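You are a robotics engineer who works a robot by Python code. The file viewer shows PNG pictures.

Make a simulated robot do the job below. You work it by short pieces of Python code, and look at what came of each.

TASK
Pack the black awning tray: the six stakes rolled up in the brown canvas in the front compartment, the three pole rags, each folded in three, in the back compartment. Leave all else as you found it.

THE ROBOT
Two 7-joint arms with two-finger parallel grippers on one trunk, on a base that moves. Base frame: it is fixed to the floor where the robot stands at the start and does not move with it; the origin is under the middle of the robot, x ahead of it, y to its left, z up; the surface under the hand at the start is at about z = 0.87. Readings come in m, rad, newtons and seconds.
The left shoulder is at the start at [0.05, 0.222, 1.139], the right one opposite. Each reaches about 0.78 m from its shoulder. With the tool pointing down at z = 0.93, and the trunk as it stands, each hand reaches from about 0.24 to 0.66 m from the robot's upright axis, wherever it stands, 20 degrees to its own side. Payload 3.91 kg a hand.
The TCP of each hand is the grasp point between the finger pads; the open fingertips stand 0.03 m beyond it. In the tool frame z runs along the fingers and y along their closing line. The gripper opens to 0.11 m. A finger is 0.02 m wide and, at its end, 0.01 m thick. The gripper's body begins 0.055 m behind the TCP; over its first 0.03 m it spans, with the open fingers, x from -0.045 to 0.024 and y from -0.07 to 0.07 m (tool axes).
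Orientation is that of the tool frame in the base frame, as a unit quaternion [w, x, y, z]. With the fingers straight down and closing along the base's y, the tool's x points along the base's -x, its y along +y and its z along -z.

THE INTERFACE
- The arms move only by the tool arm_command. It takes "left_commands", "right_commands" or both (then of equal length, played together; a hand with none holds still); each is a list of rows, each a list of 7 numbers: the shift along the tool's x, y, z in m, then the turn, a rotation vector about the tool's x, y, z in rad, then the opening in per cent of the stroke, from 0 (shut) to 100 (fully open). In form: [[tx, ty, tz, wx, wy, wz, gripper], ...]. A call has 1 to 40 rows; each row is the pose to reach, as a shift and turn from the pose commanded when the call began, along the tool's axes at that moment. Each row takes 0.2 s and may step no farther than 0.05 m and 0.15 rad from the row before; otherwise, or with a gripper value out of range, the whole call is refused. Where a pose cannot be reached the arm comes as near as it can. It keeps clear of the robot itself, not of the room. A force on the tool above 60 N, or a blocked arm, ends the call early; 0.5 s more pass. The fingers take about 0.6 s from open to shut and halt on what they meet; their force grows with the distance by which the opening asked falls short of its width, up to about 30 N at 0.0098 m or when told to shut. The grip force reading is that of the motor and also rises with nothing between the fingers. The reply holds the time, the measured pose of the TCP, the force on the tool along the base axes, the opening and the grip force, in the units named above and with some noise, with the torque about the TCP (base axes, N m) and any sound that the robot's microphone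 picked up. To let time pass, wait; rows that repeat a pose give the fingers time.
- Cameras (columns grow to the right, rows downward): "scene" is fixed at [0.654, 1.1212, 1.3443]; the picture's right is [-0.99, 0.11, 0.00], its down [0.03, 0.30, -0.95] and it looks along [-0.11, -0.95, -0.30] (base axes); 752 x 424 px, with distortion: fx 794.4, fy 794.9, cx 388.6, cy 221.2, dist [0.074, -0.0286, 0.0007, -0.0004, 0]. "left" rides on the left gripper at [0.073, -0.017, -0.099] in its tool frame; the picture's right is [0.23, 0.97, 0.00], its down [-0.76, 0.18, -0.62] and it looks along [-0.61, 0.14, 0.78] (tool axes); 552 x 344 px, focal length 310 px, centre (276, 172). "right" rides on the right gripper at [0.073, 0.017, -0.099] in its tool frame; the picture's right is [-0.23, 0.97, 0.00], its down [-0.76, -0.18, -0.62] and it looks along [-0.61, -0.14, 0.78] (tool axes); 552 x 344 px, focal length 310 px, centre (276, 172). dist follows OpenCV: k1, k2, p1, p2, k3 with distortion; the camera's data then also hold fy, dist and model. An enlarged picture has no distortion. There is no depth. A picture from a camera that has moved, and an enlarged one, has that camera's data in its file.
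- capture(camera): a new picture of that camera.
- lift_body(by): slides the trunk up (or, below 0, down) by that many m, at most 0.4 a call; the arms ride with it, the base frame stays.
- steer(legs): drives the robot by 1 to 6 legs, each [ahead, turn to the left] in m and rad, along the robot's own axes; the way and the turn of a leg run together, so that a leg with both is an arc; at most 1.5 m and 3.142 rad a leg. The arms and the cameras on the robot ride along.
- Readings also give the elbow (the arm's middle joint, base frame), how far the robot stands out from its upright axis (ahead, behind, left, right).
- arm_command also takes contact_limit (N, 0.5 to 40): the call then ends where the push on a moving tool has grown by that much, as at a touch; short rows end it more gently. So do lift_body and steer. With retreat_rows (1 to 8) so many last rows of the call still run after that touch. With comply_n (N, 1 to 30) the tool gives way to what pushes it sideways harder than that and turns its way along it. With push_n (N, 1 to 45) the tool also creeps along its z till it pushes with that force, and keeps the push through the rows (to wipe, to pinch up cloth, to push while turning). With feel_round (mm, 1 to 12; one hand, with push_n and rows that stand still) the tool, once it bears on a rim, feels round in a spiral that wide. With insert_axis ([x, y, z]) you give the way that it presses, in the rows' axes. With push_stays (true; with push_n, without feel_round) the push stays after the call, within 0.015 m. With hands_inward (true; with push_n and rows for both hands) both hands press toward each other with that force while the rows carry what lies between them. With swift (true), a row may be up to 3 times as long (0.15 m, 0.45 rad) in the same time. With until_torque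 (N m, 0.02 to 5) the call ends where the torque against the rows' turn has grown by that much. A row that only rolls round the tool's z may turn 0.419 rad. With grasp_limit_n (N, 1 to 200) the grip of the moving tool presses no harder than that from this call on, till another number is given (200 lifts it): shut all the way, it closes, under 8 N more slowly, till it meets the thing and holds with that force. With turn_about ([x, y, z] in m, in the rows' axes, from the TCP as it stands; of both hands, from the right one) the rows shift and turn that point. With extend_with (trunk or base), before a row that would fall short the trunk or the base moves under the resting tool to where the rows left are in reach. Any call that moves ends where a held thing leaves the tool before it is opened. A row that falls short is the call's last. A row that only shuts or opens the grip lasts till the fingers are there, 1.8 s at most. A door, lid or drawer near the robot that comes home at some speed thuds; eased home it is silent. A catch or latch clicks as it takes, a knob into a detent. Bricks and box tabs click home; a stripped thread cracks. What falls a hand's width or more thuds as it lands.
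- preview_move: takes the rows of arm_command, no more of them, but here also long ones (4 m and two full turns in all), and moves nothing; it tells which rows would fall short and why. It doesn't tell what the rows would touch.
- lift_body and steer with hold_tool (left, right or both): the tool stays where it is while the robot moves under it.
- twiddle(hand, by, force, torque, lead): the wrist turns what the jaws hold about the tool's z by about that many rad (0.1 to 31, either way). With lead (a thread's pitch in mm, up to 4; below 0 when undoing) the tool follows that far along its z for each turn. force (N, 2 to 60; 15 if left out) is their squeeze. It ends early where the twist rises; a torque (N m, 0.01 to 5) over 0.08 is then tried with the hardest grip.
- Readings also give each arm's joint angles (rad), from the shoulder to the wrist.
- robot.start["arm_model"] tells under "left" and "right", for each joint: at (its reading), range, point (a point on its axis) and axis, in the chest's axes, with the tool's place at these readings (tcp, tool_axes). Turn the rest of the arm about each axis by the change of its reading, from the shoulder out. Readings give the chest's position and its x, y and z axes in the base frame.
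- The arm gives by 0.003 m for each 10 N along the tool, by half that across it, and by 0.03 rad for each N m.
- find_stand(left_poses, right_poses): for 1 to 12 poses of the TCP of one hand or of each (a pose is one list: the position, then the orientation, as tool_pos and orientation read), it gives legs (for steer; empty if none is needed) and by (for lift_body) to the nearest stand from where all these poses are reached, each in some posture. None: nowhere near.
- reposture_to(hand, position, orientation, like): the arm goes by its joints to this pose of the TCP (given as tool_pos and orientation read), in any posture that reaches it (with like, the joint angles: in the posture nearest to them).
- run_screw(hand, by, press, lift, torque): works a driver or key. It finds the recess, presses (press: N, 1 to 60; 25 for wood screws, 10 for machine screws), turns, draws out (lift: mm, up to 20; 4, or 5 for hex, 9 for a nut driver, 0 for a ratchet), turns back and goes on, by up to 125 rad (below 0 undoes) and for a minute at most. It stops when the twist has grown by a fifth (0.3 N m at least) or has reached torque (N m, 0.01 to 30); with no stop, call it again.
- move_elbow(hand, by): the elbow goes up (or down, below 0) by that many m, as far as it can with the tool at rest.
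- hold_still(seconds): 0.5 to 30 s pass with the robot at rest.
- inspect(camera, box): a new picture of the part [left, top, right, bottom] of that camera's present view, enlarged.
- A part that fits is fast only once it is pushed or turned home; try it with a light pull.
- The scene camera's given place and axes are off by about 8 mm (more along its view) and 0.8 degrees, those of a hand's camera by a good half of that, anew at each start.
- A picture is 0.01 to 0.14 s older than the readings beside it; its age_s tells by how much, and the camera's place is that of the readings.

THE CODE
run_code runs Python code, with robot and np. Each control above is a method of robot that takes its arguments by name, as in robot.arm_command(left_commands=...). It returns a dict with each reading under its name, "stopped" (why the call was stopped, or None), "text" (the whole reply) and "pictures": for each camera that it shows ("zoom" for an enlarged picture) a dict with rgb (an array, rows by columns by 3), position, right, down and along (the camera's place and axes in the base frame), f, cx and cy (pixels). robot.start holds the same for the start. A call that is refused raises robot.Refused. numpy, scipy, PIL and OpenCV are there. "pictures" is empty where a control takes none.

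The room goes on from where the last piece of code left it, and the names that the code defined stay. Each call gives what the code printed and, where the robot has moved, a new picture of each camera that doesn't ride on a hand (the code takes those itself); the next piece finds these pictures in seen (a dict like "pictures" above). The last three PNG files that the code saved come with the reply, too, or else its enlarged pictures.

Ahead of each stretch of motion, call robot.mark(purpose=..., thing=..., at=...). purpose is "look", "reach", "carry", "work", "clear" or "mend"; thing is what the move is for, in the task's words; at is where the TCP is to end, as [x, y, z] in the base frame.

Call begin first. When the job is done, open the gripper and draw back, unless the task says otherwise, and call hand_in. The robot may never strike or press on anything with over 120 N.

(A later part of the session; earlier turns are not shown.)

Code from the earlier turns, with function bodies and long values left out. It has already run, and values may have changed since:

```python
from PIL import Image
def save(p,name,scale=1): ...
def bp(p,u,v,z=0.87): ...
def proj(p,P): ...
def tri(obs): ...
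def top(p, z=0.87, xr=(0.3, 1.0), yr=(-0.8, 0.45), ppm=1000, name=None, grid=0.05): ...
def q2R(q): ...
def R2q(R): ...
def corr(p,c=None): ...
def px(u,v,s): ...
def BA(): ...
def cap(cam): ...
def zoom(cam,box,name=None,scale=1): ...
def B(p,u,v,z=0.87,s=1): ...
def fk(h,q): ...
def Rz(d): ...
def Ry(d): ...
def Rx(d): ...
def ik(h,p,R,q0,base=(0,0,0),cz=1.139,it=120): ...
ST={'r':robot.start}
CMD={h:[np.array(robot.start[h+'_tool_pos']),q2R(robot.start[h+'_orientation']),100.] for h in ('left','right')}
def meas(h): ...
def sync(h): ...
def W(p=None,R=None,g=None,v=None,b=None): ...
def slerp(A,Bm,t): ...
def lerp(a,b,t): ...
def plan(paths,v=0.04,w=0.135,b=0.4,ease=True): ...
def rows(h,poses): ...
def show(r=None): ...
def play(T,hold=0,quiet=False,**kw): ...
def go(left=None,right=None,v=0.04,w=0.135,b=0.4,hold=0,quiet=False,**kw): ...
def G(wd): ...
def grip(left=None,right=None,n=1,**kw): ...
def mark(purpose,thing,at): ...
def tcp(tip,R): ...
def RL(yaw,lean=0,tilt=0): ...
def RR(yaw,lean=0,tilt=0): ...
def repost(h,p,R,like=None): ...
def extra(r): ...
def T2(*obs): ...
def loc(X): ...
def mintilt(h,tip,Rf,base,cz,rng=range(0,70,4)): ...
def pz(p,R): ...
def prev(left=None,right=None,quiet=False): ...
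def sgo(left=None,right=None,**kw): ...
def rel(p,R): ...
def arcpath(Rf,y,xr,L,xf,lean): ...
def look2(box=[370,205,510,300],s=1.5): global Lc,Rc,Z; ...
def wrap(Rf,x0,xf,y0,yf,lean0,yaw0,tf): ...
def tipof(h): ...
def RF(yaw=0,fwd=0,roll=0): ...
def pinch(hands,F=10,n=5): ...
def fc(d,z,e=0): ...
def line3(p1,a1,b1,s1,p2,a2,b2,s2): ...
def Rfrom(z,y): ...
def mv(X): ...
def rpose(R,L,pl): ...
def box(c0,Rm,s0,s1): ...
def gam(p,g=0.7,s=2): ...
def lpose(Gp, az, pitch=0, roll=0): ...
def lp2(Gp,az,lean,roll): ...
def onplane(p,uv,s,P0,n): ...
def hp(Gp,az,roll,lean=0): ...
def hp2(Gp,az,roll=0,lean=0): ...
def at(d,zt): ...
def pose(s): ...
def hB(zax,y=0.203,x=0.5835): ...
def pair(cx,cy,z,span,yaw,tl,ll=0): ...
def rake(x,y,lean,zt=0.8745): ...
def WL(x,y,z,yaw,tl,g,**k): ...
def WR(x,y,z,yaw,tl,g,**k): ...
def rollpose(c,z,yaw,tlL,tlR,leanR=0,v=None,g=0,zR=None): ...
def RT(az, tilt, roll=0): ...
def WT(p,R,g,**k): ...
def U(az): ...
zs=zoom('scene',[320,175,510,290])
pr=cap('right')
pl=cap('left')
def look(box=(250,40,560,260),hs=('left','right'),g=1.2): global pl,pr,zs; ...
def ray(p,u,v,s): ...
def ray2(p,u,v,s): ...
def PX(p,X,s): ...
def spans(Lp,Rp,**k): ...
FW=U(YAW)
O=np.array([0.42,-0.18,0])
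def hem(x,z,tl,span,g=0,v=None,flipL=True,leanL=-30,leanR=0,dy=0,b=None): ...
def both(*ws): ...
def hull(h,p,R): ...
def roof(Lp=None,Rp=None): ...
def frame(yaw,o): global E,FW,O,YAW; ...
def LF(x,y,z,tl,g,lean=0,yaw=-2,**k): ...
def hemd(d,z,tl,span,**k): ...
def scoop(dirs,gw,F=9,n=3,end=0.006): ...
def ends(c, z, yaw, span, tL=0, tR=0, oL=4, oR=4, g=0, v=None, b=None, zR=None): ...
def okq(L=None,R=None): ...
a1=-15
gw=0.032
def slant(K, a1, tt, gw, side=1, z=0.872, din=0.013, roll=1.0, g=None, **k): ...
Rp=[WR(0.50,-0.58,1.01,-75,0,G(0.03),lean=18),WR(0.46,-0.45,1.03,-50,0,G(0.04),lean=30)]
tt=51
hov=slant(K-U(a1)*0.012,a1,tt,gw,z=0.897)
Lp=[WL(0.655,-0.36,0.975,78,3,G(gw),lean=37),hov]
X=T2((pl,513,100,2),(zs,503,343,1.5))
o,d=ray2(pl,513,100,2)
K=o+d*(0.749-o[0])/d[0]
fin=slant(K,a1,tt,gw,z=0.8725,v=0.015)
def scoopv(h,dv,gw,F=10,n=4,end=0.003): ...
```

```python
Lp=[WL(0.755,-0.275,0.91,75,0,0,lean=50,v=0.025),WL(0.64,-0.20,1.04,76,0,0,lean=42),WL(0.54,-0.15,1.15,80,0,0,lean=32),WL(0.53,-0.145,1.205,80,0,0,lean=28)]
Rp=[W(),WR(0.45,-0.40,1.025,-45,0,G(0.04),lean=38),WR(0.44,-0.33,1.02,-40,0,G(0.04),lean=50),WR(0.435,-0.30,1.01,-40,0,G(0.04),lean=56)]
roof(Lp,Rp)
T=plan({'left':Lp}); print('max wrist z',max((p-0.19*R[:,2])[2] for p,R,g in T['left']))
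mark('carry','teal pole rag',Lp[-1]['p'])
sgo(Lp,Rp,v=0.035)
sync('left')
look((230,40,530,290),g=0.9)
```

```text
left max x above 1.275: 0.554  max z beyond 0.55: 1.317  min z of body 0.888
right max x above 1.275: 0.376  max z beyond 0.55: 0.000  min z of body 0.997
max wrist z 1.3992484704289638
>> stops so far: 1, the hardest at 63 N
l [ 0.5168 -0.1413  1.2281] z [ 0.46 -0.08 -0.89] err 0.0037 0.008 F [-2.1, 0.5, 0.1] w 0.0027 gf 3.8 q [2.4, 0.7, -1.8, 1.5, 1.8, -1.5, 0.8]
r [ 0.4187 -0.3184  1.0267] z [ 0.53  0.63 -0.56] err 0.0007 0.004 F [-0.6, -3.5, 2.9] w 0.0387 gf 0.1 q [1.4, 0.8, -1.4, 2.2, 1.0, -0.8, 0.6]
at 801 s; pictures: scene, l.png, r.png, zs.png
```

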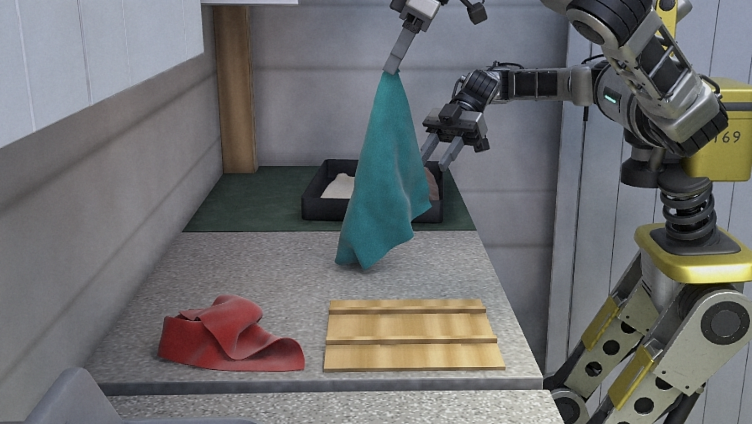

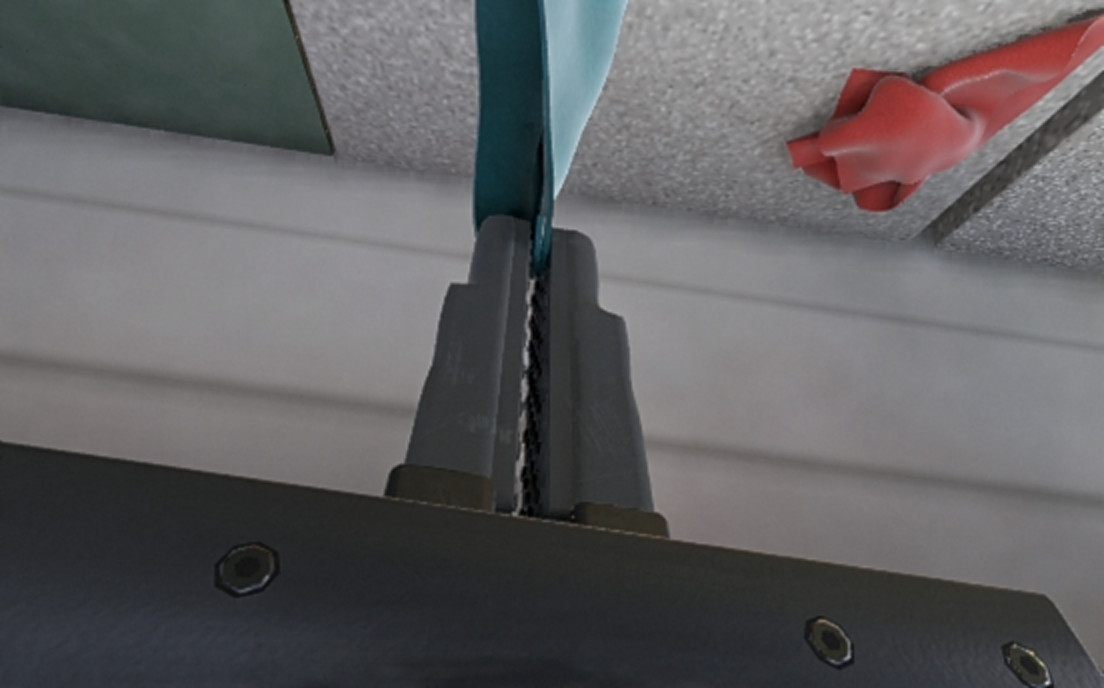

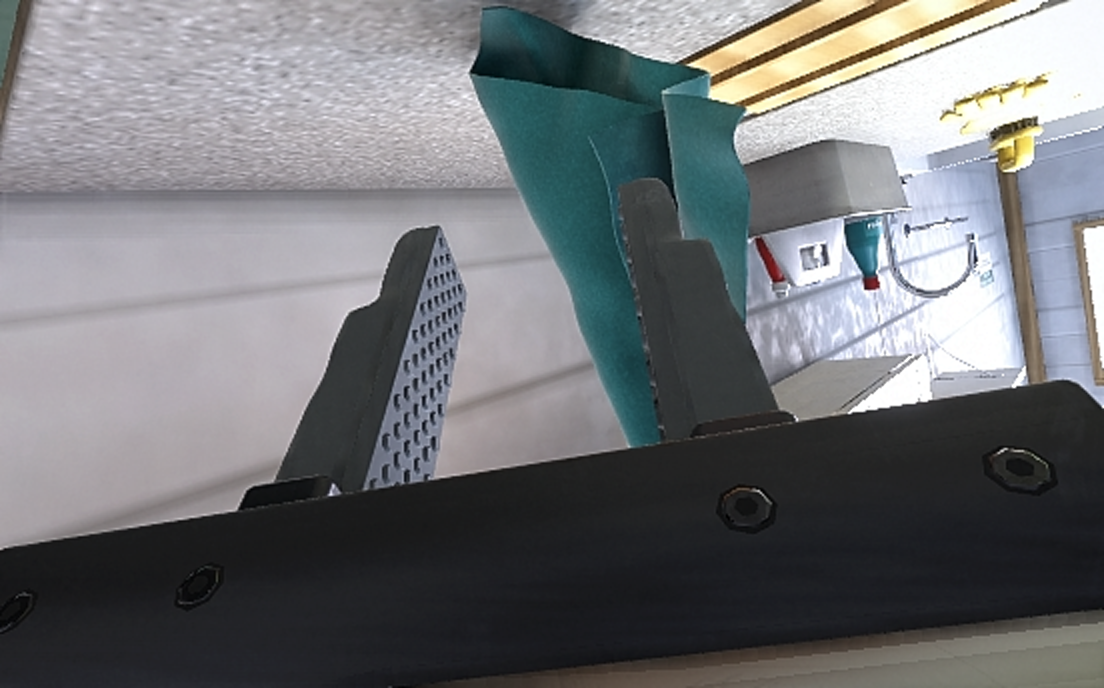

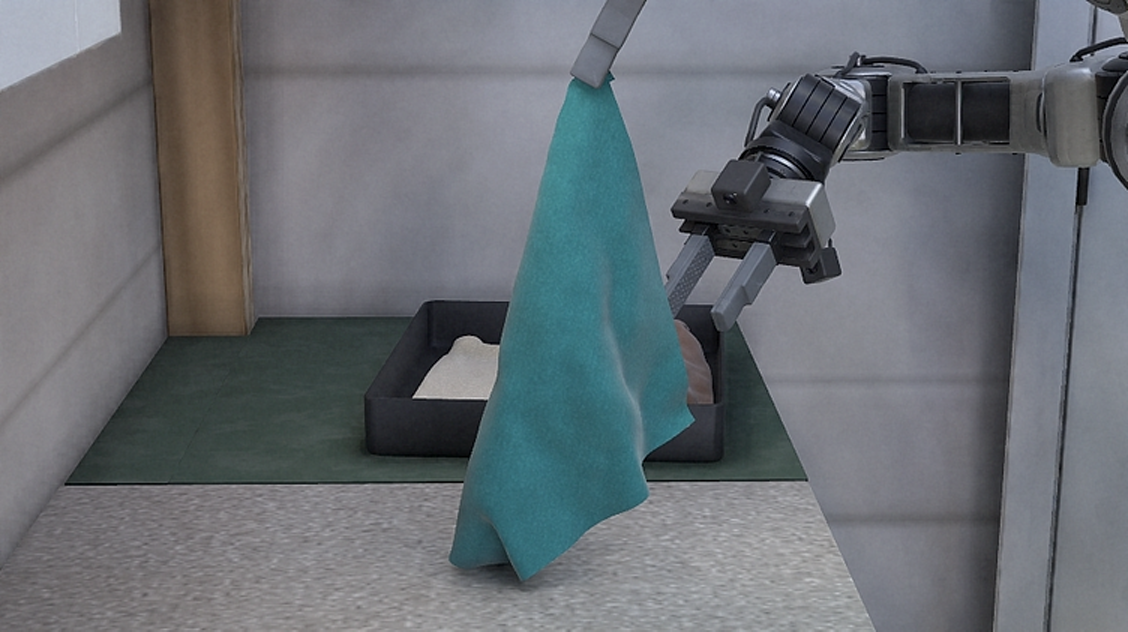

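```python
for q in ((662,93),(746,108),(709,73)):
    for s in ((694,420),(645,460),(648,497)):
        print(q,s,T2((zs,*s,1.5),(pr,*q,2)))
print('bottom',T2((zs,523,581,1.5),(pr,503,5,2)),T2((zs,450,560,1.5),(pr,471,72,2)))
z3=zoom('right',[225,0,425,150]); Image.fromarray(gam(z3,0.7,2)).save('z3.png')
z2=zoom('scene',[330,160,470,280]); Image.fromarray(gam(z2,0.8,1.5)).save('z2.png')
```

```text
(662, 93) (694, 420) (array([ 0.4495, -0.2144,  0.9579]), array([0.006, 0.006]))
(662, 93) (645, 460) (array([ 0.487 , -0.1651,  0.9426]), array([0.0023, 0.0023]))
(662, 93) (648, 497) (array([ 0.4946, -0.142 ,  0.9302]), array([0.0111, 0.0111]))
(746, 108) (694, 420) (array([ 0.4505, -0.1714,  0.9656]), array([0.0012, 0.0012]))
(746, 108) (645, 460) (array([ 0.4864, -0.1135,  0.9529]), array([0.0068, 0.0068]))
(746, 108) (648, 497) (array([ 0.4942, -0.0854,  0.9419]), array([0.0008, 0.0008]))
(709, 73) (694, 420) (array([ 0.4461, -0.2001,  0.9572]), array([0.001, 0.001]))
(709, 73) (645, 460) (array([ 0.4819, -0.1484,  0.942 ]), array([0.0067, 0.0067]))
(709, 73) (648, 497) (array([ 0.4895, -0.1227,  0.9296]), array([0.0011, 0.0011]))
bottom (array([ 0.572 , -0.1642,  0.8614]), array([0.0055, 0.0055])) (array([ 0.6193, -0.1582,  0.8786]), array([0.0028, 0.0028]))
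at 801 s; pictures: z3.png, z2.png
```

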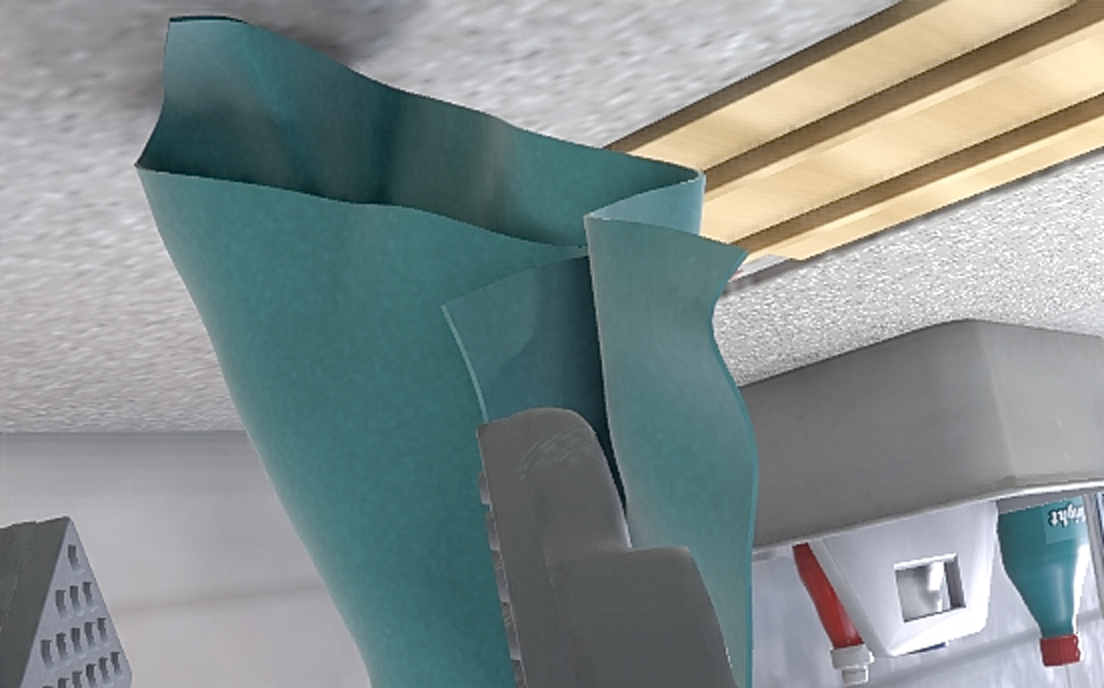

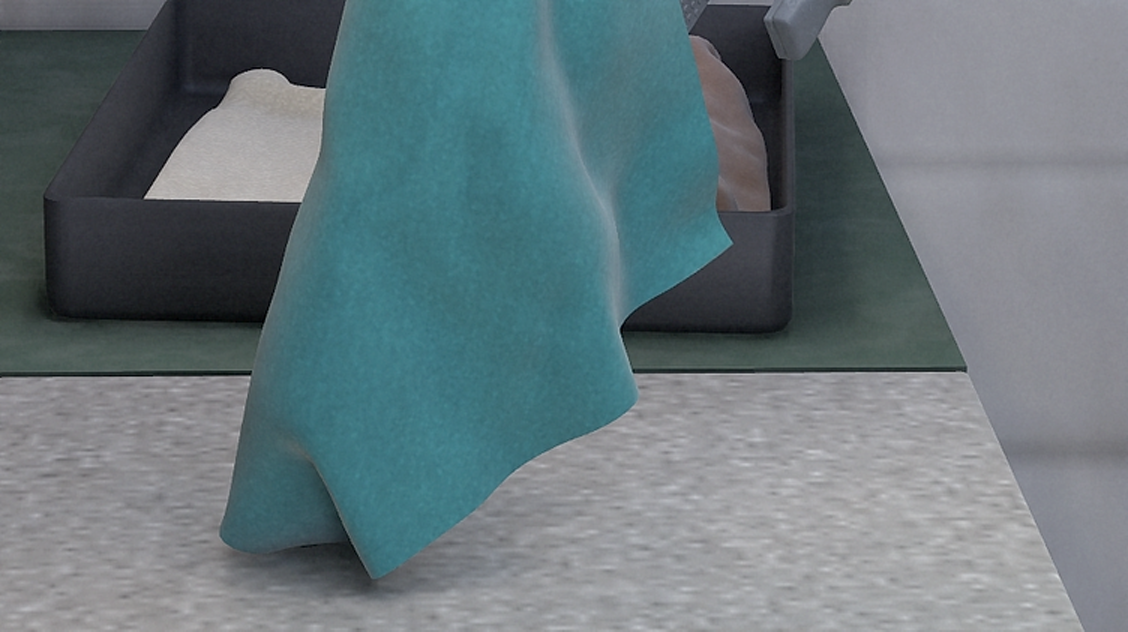

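```python
Dp=T2((z2,733,243,1.5),(z3,747,250,2)); print(Dp); Dp=Dp[0]; az=16
pre=Dp-U(az)*0.02+[0,0,0.008]
Rp=[WR(0.405,-0.235,0.99,-60,0,G(0.036),lean=64),WR(*pre,az-90,0,G(0.034),lean=68)]
mark('reach','teal pole rag, second corner',tcp(Dp+U(az)*0.02,RR(az-90,68)))
sgo(None,Rp)
look((340,150,510,280),('right',),g=0.8)
print(ST['r']['right_elbow'])
```

```text
(array([ 0.4499, -0.1775,  0.9654]), array([0.0004, 0.0004]))
>> stops so far: 1, the hardest at 63 N
l [ 0.5174 -0.1411  1.2274] z [ 0.46 -0.08 -0.89] err 0.0009 0.000 F [-2.3, 1.6, 1.6] w 0.0027 gf 3.8 q [2.4, 0.7, -1.8, 1.5, 1.8, -1.5, 0.8]
r [ 0.404  -0.1899  0.9843] z [ 0.89  0.25 -0.38] err 0.0009 0.006 F [0.1, -3.2, 1.5] w 0.0357 gf 0.1 q [1.2, 0.1, -1.6, 2.1, 0.0, -1.6, 1.4]
[0.293, -0.517, 1.012]
at 802 s; pictures: scene, r.png, zs.png
```

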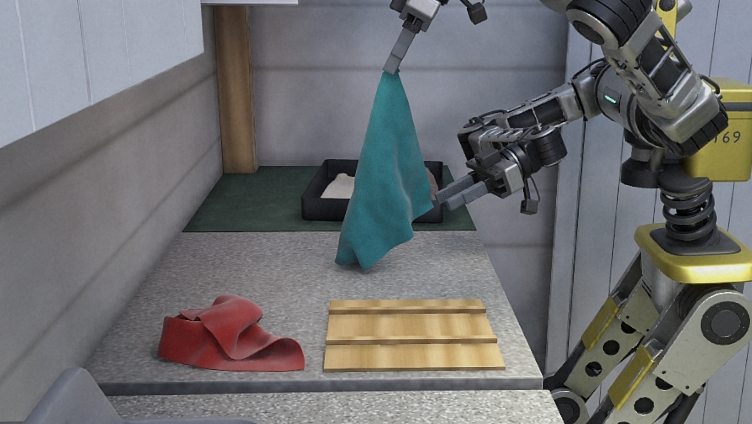

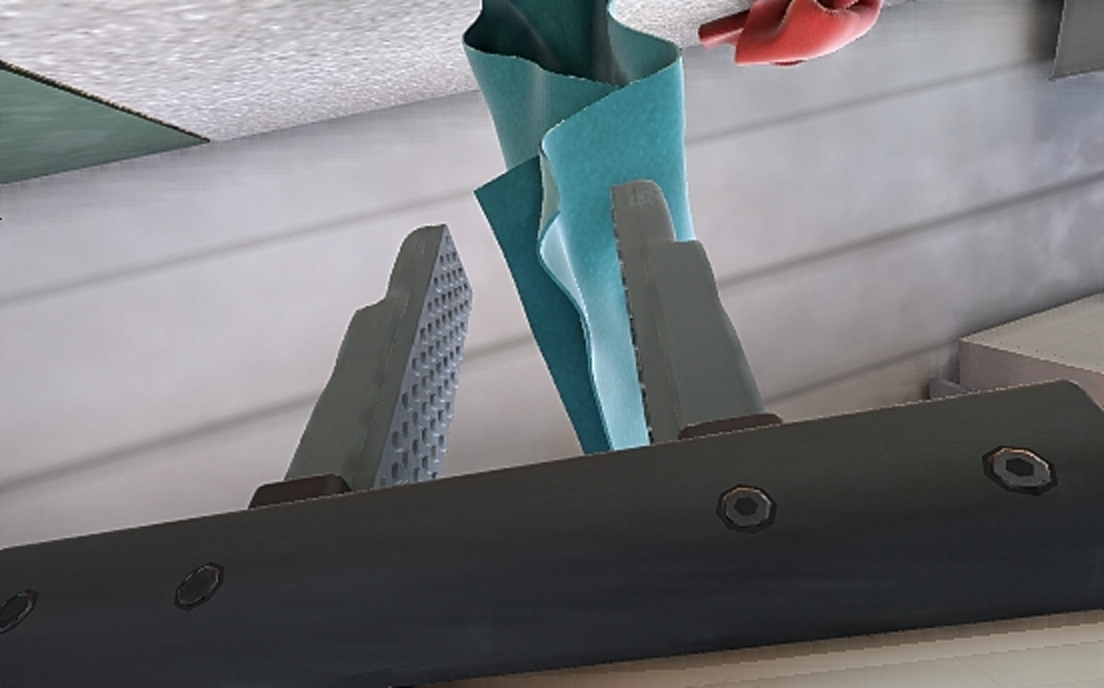

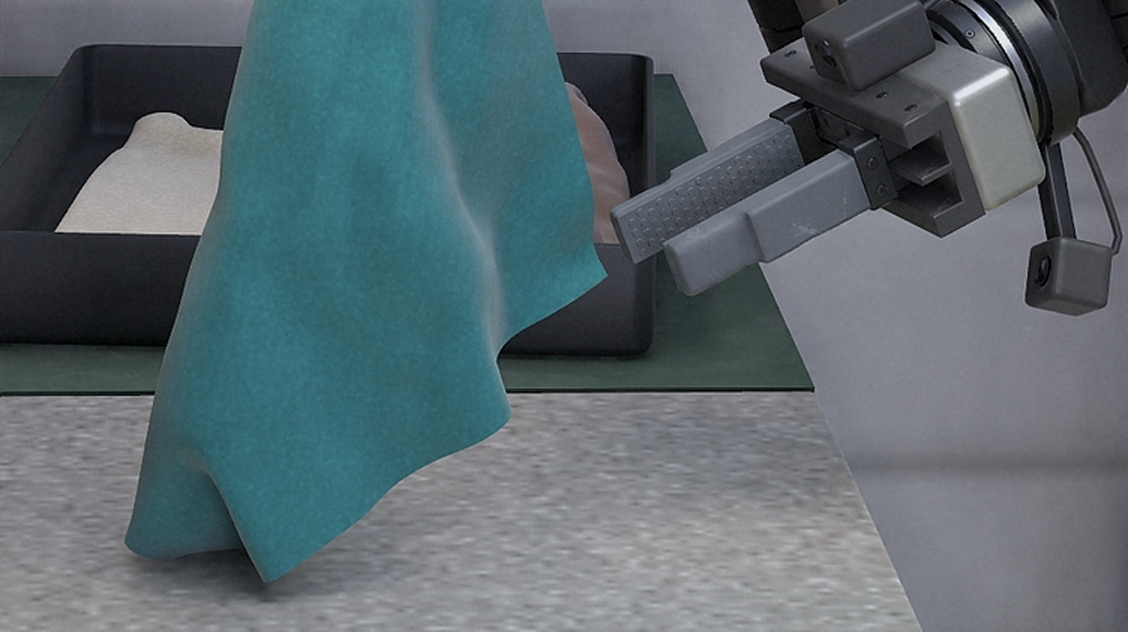

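```python
D=T2((zs,608,275,1.5),(pr,558,211,2)); oth=T2((z3,443,307,2),(pr,474,191,2)); print(D,oth)
Dp=D[0]; tipG=Dp+U(az)*0.021+U(az-90)*0.002+[0,0,-0.001]; print(tipG,(oth[0]-tipG)@U(az))
assert (oth[0]-tipG)@U(az)>0.008
sgo(None,[WR(*tipG,az-90,0,G(0.034),lean=68,v=0.025)],quiet=True)
grip(right=0)
look((340,150,510,280),('right',),g=0.8)
print(np.linalg.norm(tipof('left')-tipof('right')))
```

```text
(array([ 0.4468, -0.1736,  0.9666]), array([0.0012, 0.0012])) (array([ 0.5044, -0.1898,  0.958 ]), array([0.0008, 0.0008]))
[ 0.46753777 -0.16973414  0.9656    ] 0.029903348521811746
>> stops so far: 1, the hardest at 63 N
>> stops so far: 1, the hardest at 63 N
l [ 0.5173 -0.1414  1.2276] z [ 0.46 -0.08 -0.88] err 0.0007 0.002 F [-2.0, 1.7, 1.0] w 0.0027 gf 4.3 q [2.4, 0.7, -1.8, 1.5, 1.8, -1.5, 0.8]
r [ 0.4407 -0.1771  0.9764] z [ 0.89  0.26 -0.38] err 0.0005 0.007 F [-0.7, -2.7, 3.0] w 0.002 gf 30.1 q [1.2, 0.0, -1.5, 1.9, 0.0, -1.5, 1.4]
0.24557449844466336
at 804 s; pictures: scene, r.png, zs.png
```

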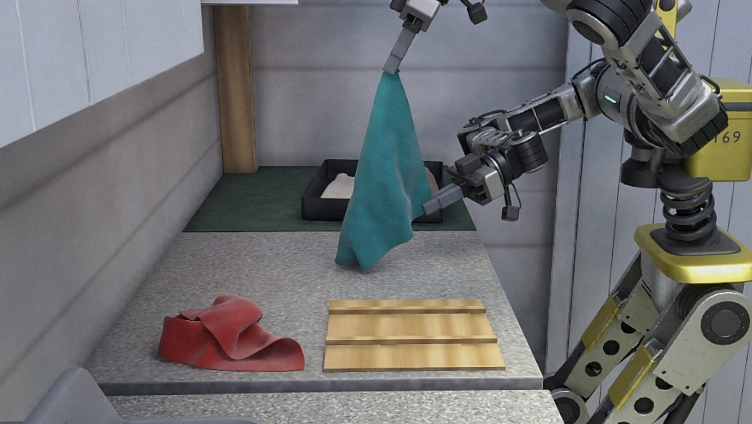

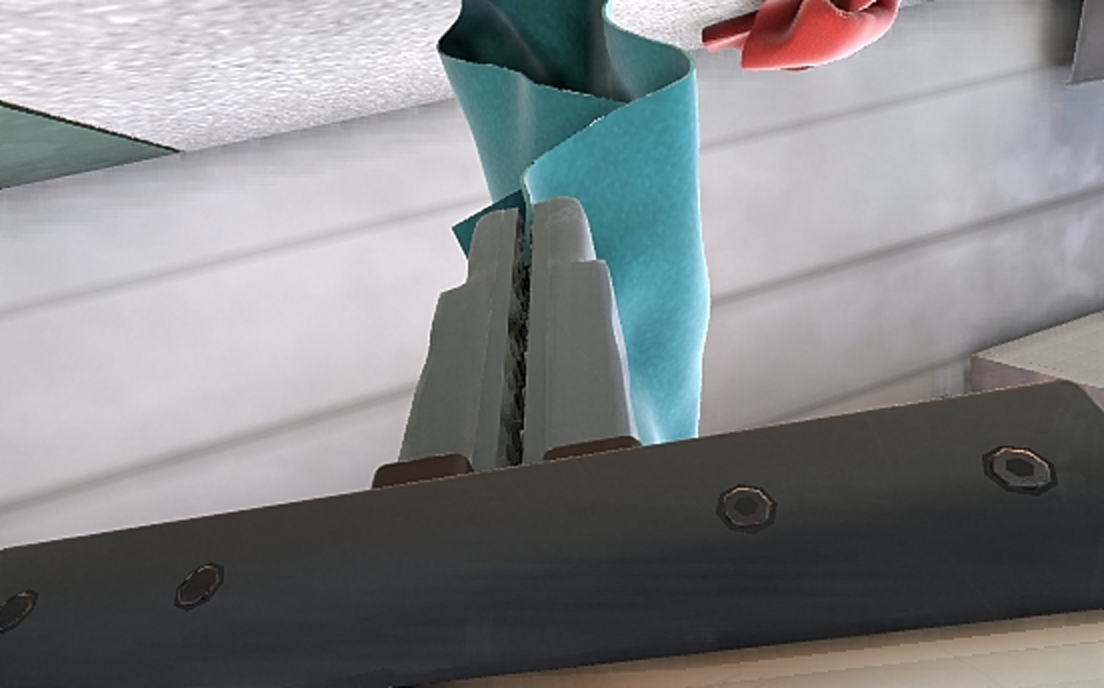

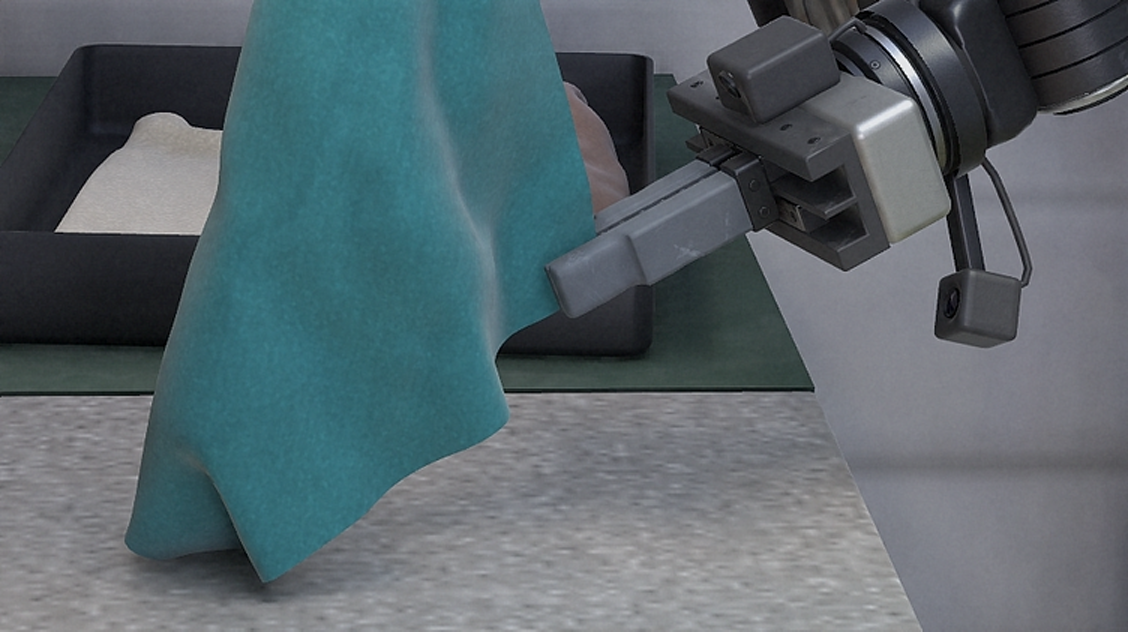

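```python
frame(-3,(0.42,-0.175))
lf,rf=hem(0.52,1.155,-33,0.24)
Lp=[WL(0.525,-0.115,1.19,115,14,0,lean=16),WL(0.52,-0.08,1.172,150,26,0,lean=-10),lf]
Rp=[WR(0.435,-0.225,1.005,-55,0,0,lean=56),WR(0.47,-0.28,1.08,-25,-15,0,lean=28),rf]
spans(Lp,Rp); roof(Lp,Rp); prev(Lp,Rp)
```

```text
span 0.243 wristL [ 0.432 -0.124  1.397] wristR [ 0.272 -0.237  1.056]
span 0.238 wristL [ 0.435 -0.119  1.397] wristR [ 0.273 -0.257  1.071]
span 0.234 wristL [ 0.439 -0.113  1.396] wristR [ 0.276 -0.278  1.087]
span 0.232 wristL [ 0.442 -0.106  1.396] wristR [ 0.279 -0.297  1.102]
span 0.230 wristL [ 0.446 -0.097  1.395] wristR [ 0.286 -0.315  1.121]
span 0.226 wristL [ 0.45  -0.085  1.393] wristR [ 0.297 -0.329  1.142]
span 0.222 wristL [ 0.453 -0.069  1.39 ] wristR [ 0.311 -0.34   1.167]
span 0.219 wristL [ 0.455 -0.052  1.386] wristR [ 0.328 -0.346  1.192]
span 0.218 wristL [ 0.457 -0.035  1.38 ] wristR [ 0.346 -0.35   1.217]
span 0.219 wristL [ 0.457 -0.018  1.374] wristR [ 0.361 -0.35   1.242]
span 0.221 wristL [ 0.455 -0.002  1.366] wristR [ 0.374 -0.346  1.265]
span 0.224 wristL [0.451 0.014 1.356] wristR [ 0.383 -0.338  1.286]
span 0.226 wristL [0.445 0.027 1.345] wristR [ 0.388 -0.326  1.305]
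span 0.230 wristL [0.439 0.039 1.333] wristR [ 0.391 -0.313  1.32 ]
span 0.236 wristL [0.432 0.05  1.321] wristR [ 0.393 -0.3    1.333]
span 0.240 wristL [0.428 0.055 1.315] wristR [ 0.394 -0.294  1.34 ]
left max x above 1.275: 0.575  max z beyond 0.55: 1.345  min z of body 1.160
right max x above 1.275: 0.498  max z beyond 0.55: 0.000  min z of body 0.929
every row is in reach
at 804 s; pictures: scene
```

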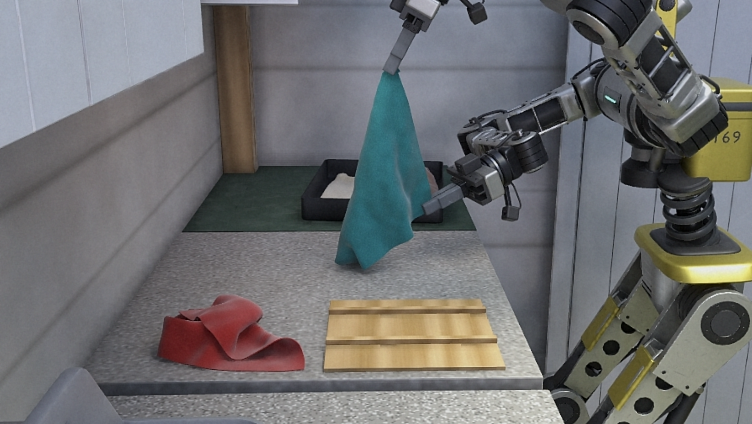

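```python
def hull(h,p,R):
    pts=[[x,y,z] for x in (-0.045,0.024) for y in (-0.07,0.07) for z in (-0.055,-0.11)]
    pts+=[[0.078+a,(-0.017 if h=='left' else 0.017)+b_,-0.107+c_] for a in (-0.017,0.017) for b_ in (-0.017,0.017) for c_ in (-0.017,0.017)]
    P=p+np.array(pts)@R.T
    w=p-0.19*R[:,2]
    return np.vstack([P]+[w+0.06*np.array(d) for d in ([1,0,0],[0,0,1],[0.7,0,0.7],[0,0,-1])])
lf,rf=hem(0.51,1.155,-33,0.24)
Lp=[WL(0.497,-0.115,1.187,112,16,0,lean=18),WL(0.495,-0.08,1.172,148,28,0,lean=-8),lf]
Rp=[WR(0.425,-0.225,1.005,-55,0,0,lean=56),WR(0.455,-0.28,1.08,-25,-15,0,lean=28),rf]
roof(Lp,Rp)
mark('work','teal pole rag, spreading it',rf['p'])
sgo(Lp,Rp)
look((270,60,500,290),g=0.9)
```

```text
left max x above 1.275: 0.547  max z beyond 0.55: 1.251  min z of body 1.160
right max x above 1.275: 0.488  max z beyond 0.55: 0.000  min z of body 0.930
>> stops so far: 1, the hardest at 63 N
l [ 0.503  -0.0449  1.1758] z [ 0.45 -0.53 -0.72] err 0.0013 0.004 F [-1.4, 1.1, 1.9] w 0.0027 gf 3.4 q [2.3, 1.2, -1.9, 1.8, 2.0, -1.2, 2.1]
r [ 0.4878 -0.2981  1.1795] z [ 0.54 -0.03 -0.84] err 0.0010 0.003 F [-2.1, 0.5, 0.7] w 0.002 gf 30.2 q [2.0, 0.2, -1.4, 1.5, 1.4, -1.7, -0.4]
at 808 s; pictures: scene, l.png, r.png, zs.png
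```

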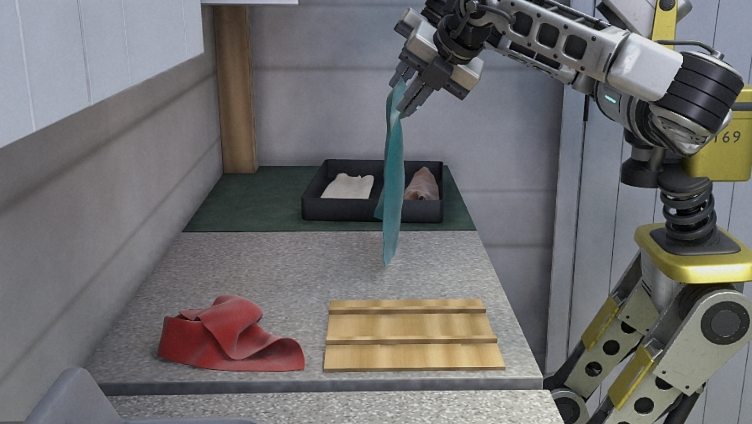

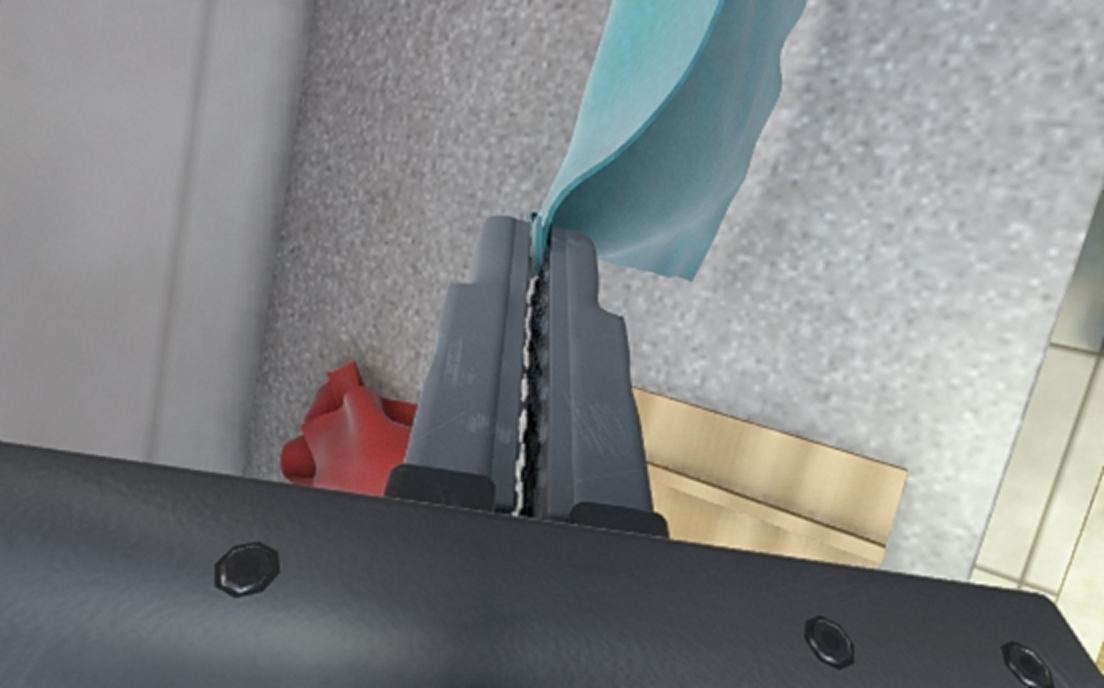

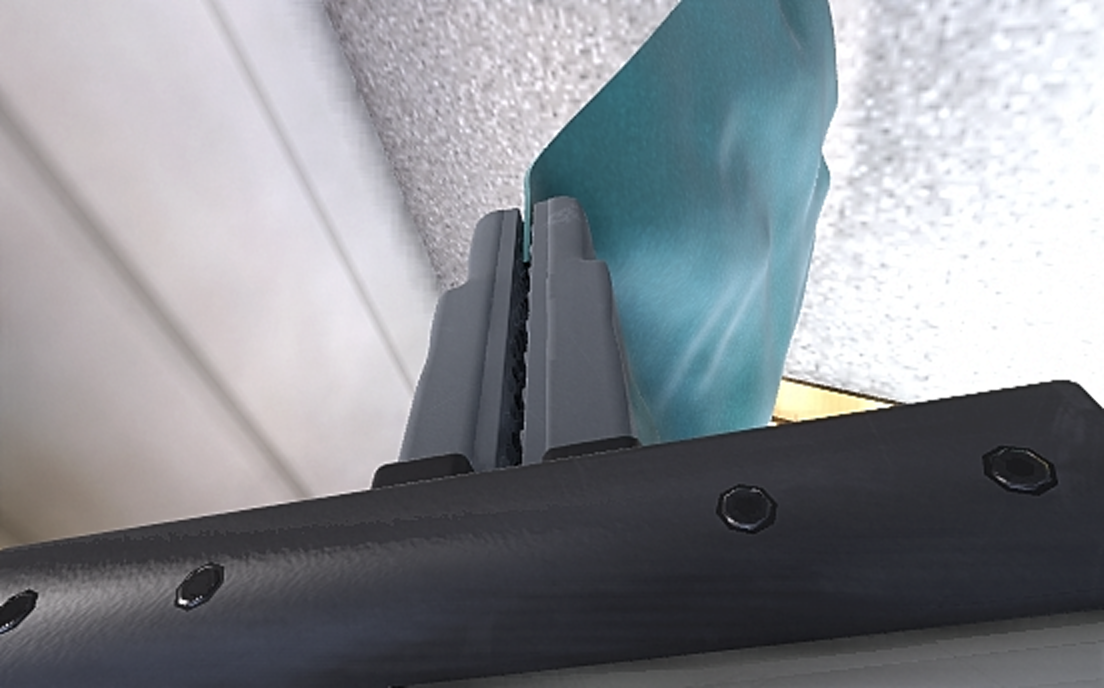

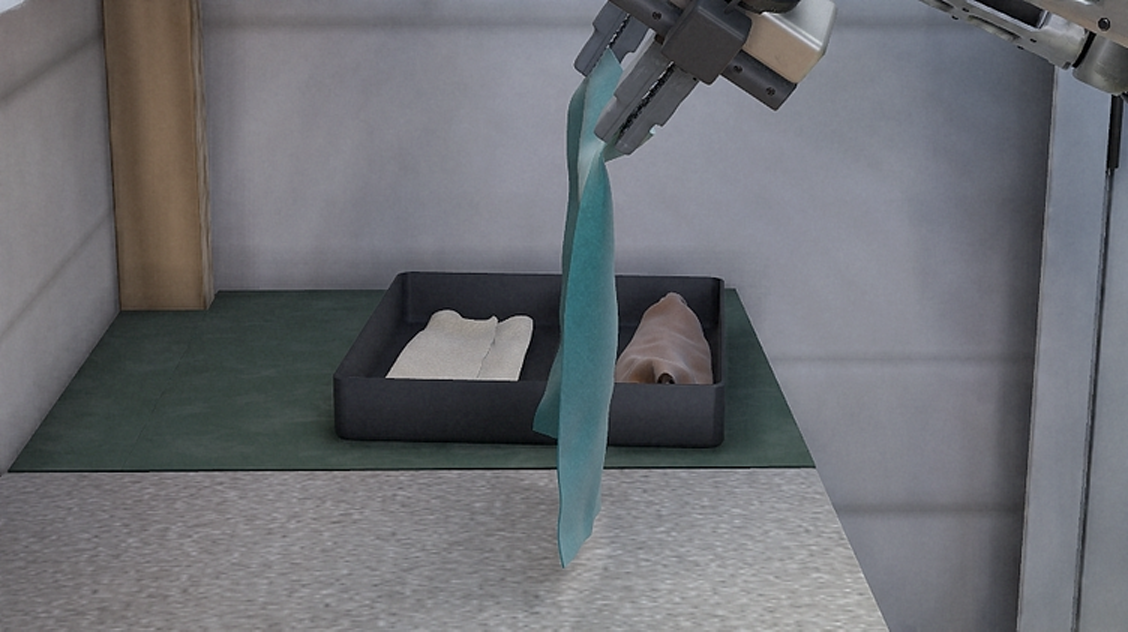

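```python
A_=T2((zs,563,568,1.5),(pl,693,280,2)); print(A_)
hang=1.155-A_[0][2]; print(hang)
zt_=0.872+hang
Lp,Rp=both(hem(0.575,zt_+0.018,-46,0.24),hem(0.615,zt_+0.006,-50,0.24),hem(0.585,zt_-0.018,-46,0.24),hem(0.49,zt_-0.10,-28,0.24),hem(0.375,0.925,-8,0.24))
roof(Lp,Rp); prev(Lp,Rp)
```

```text
(array([ 0.5408, -0.0685,  0.8977]), array([0.0004, 0.0004]))
0.2573
left max x above 1.275: 0.561  max z beyond 0.55: 1.276  min z of body 0.966
right max x above 1.275: 0.543  max z beyond 0.55: 1.257  min z of body 0.999
every row is in reach
at 808 s; pictures: scene
```

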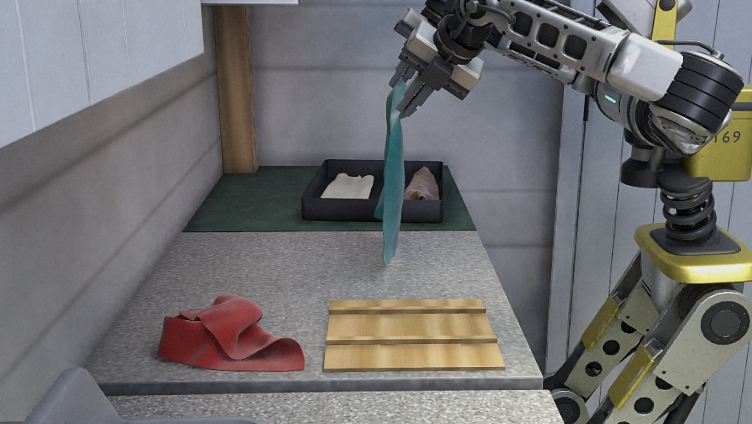

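```python
Lp[-1],Rp[-1]=hem(0.365,0.925,-6,0.24)
mark('work','teal pole rag, laying it flat',Rp[-1]['p'])
sgo(Lp,Rp,v=0.032)
look((320,190,510,310),g=0.9)
```

```text
>> stops so far: 1, the hardest at 63 N
l [ 0.3695 -0.0376  0.9503] z [ 0.06 -0.51 -0.86] err 0.0007 0.003 F [-0.9, -1.1, 1.8] w 0.0027 gf 3.9 q [2.0, 1.5, -2.1, 2.2, 1.9, -1.1, 2.2]
r [ 0.3551 -0.2912  0.9541] z [ 0.1 -0.  -1. ] err 0.0011 0.007 F [0.5, -0.3, 1.5] w 0.002 gf 29.8 q [1.6, 0.3, -1.5, 1.9, 1.5, -1.6, 0.0]
at 812 s; pictures: scene, l.png, r.png, zs.png
```

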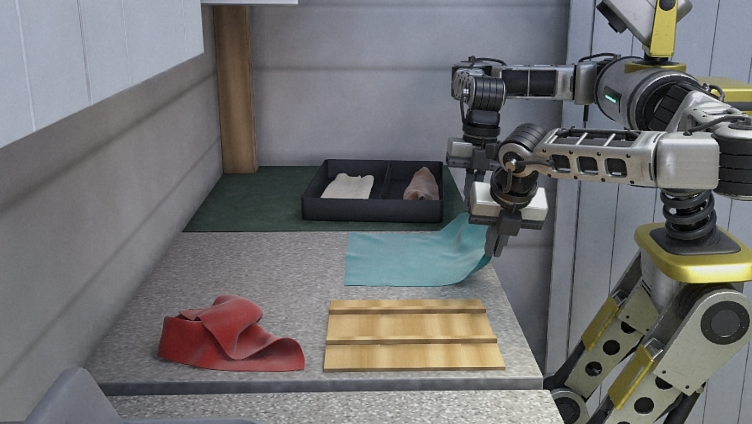

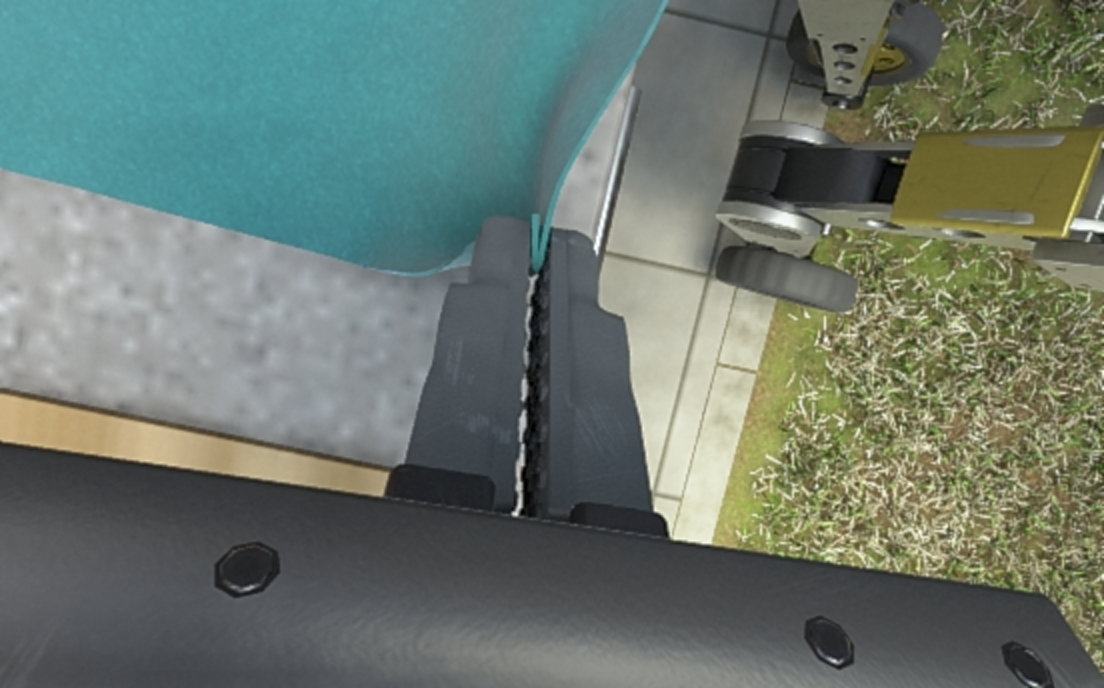

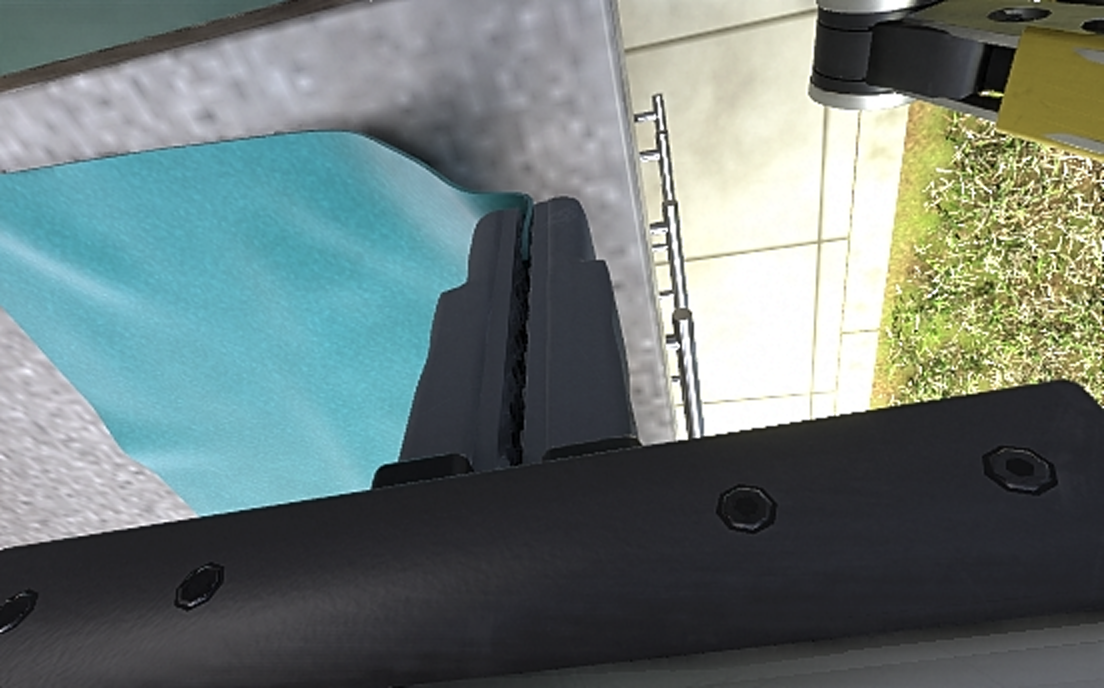

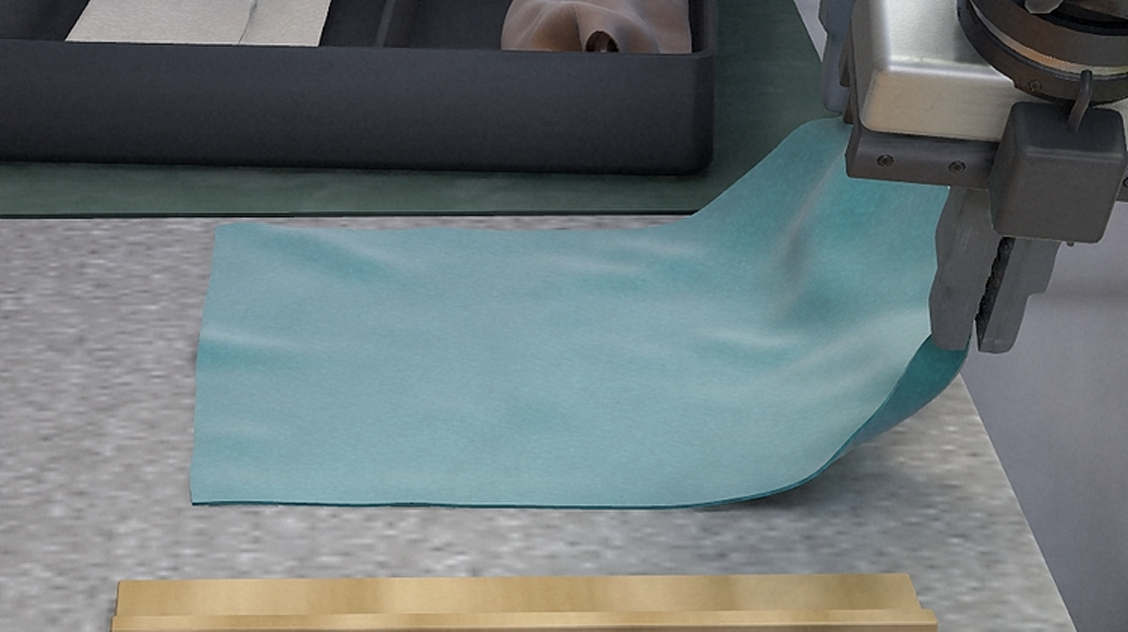

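```python
cA=B(zs,191,502,0.872,1.5); cB=B(zs,216,226,0.872,1.5); print(cA,cB,np.linalg.norm(cA-cB))
print('right hem',B(pr,0,174,0.872,2),B(pr,150,148,0.872,2),B(pr,290,131,0.872,2),'far hem',B(pr,0,307,0.872,2),B(pr,197,515,0.872,2))
print('left hem',B(pl,0,168,0.872,2),B(pl,200,222,0.872,2),B(zs,680,507,0.872,1.5))
print(tipof('left'),tipof('right'))
# hem length on the left, on the plane of the side hem
pts=[(191,502),(680,507),(800,485),(850,435),(895,385),(930,335)]
P=[]
for u,v in pts:
    o,d=ray2(zs,u,v,1.5); P.append(o+d*(-0.056-o[1])/d[1])
P=np.array(P); print(np.round(P,3),np.linalg.norm(np.diff(P,axis=0),axis=1).sum())
pts=[(216,226),(692,215),(745,175),(800,124),(840,117)]
P=[]
for u,v in pts:
    o,d=ray2(zs,u,v,1.5); P.append(o+d*(-0.322-o[1])/d[1])
P=np.array(P); print(np.round(P,3),np.linalg.norm(np.diff(P,axis=0),axis=1).sum())
```

```text
[ 0.6067 -0.0602  0.872 ] [ 0.5856 -0.3275  0.872 ] 0.2681314975902682
right hem [ 0.5395 -0.3284  0.872 ] [ 0.4821 -0.3232  0.872 ] [ 0.435  -0.3169  0.872 ] far hem [ 0.5886 -0.2838  0.872 ] [ 0.5978 -0.1476  0.872 ]
left hem [ 0.5315 -0.0558  0.872 ] [ 0.4725 -0.0489  0.872 ] [ 0.4602 -0.043   0.872 ]
[ 0.37135569 -0.05228598  0.925     ] [ 0.35879506 -0.29195707  0.925     ]
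[[ 0.607 -0.056  0.874]
 [ 0.458 -0.056  0.867]
 [ 0.421 -0.056  0.873]
 [ 0.406 -0.056  0.888]
 [ 0.393 -0.056  0.904]
 [ 0.383 -0.056  0.92 ]] 0.24740510255818443
[[ 0.586 -0.322  0.874]
 [ 0.412 -0.322  0.873]
 [ 0.393 -0.322  0.888]
 [ 0.373 -0.322  0.907]
 [ 0.358 -0.322  0.909]] 0.2405481195963937
at 812 s; pictures: none, as the robot has not moved
```

```python
frame(-5.3,(0.365,-0.172))
far=((cA+cB)/2-O)@FW; print(far)
d1=far-0.118
Lp,Rp=both(hemd(0.035,0.945,6,0.24,leanL=-30),hemd(d1-0.018,0.92,16,0.241,leanL=-33),hemd(d1,0.887,21,0.243,leanL=-35,v=0.025))
roof(Lp,Rp)
mark('work','teal pole rag, first fold',Rp[-1]['p'])
sgo(Lp,Rp,v=0.03)
look((320,190,510,310),g=0.9)
```

```text
0.2321800613210735
left max x above 1.275: 0.000  max z beyond 0.55: 1.135  min z of body 0.903
right max x above 1.275: 0.000  max z beyond 0.55: 1.169  min z of body 0.941
>> stops so far: 1, the hardest at 63 N
l [ 0.5003 -0.0466  0.9089] z [-0.35 -0.55 -0.76] err 0.0017 0.004 F [-1.1, -3.2, 3.2] w 0.0027 gf 4.1 q [1.6, 0.9, -2.0, 1.2, 2.5, -1.4, 1.8]
r [ 0.4774 -0.3039  0.9142] z [-0.36  0.03 -0.93] err 0.0013 0.002 F [-2.5, -0.2, 0.4] w 0.002 gf 30.3 q [1.5, -0.0, -1.5, 0.8, 1.7, -1.8, -0.7]
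at 814 s; pictures: scene, l.png, r.png, zs.png
```

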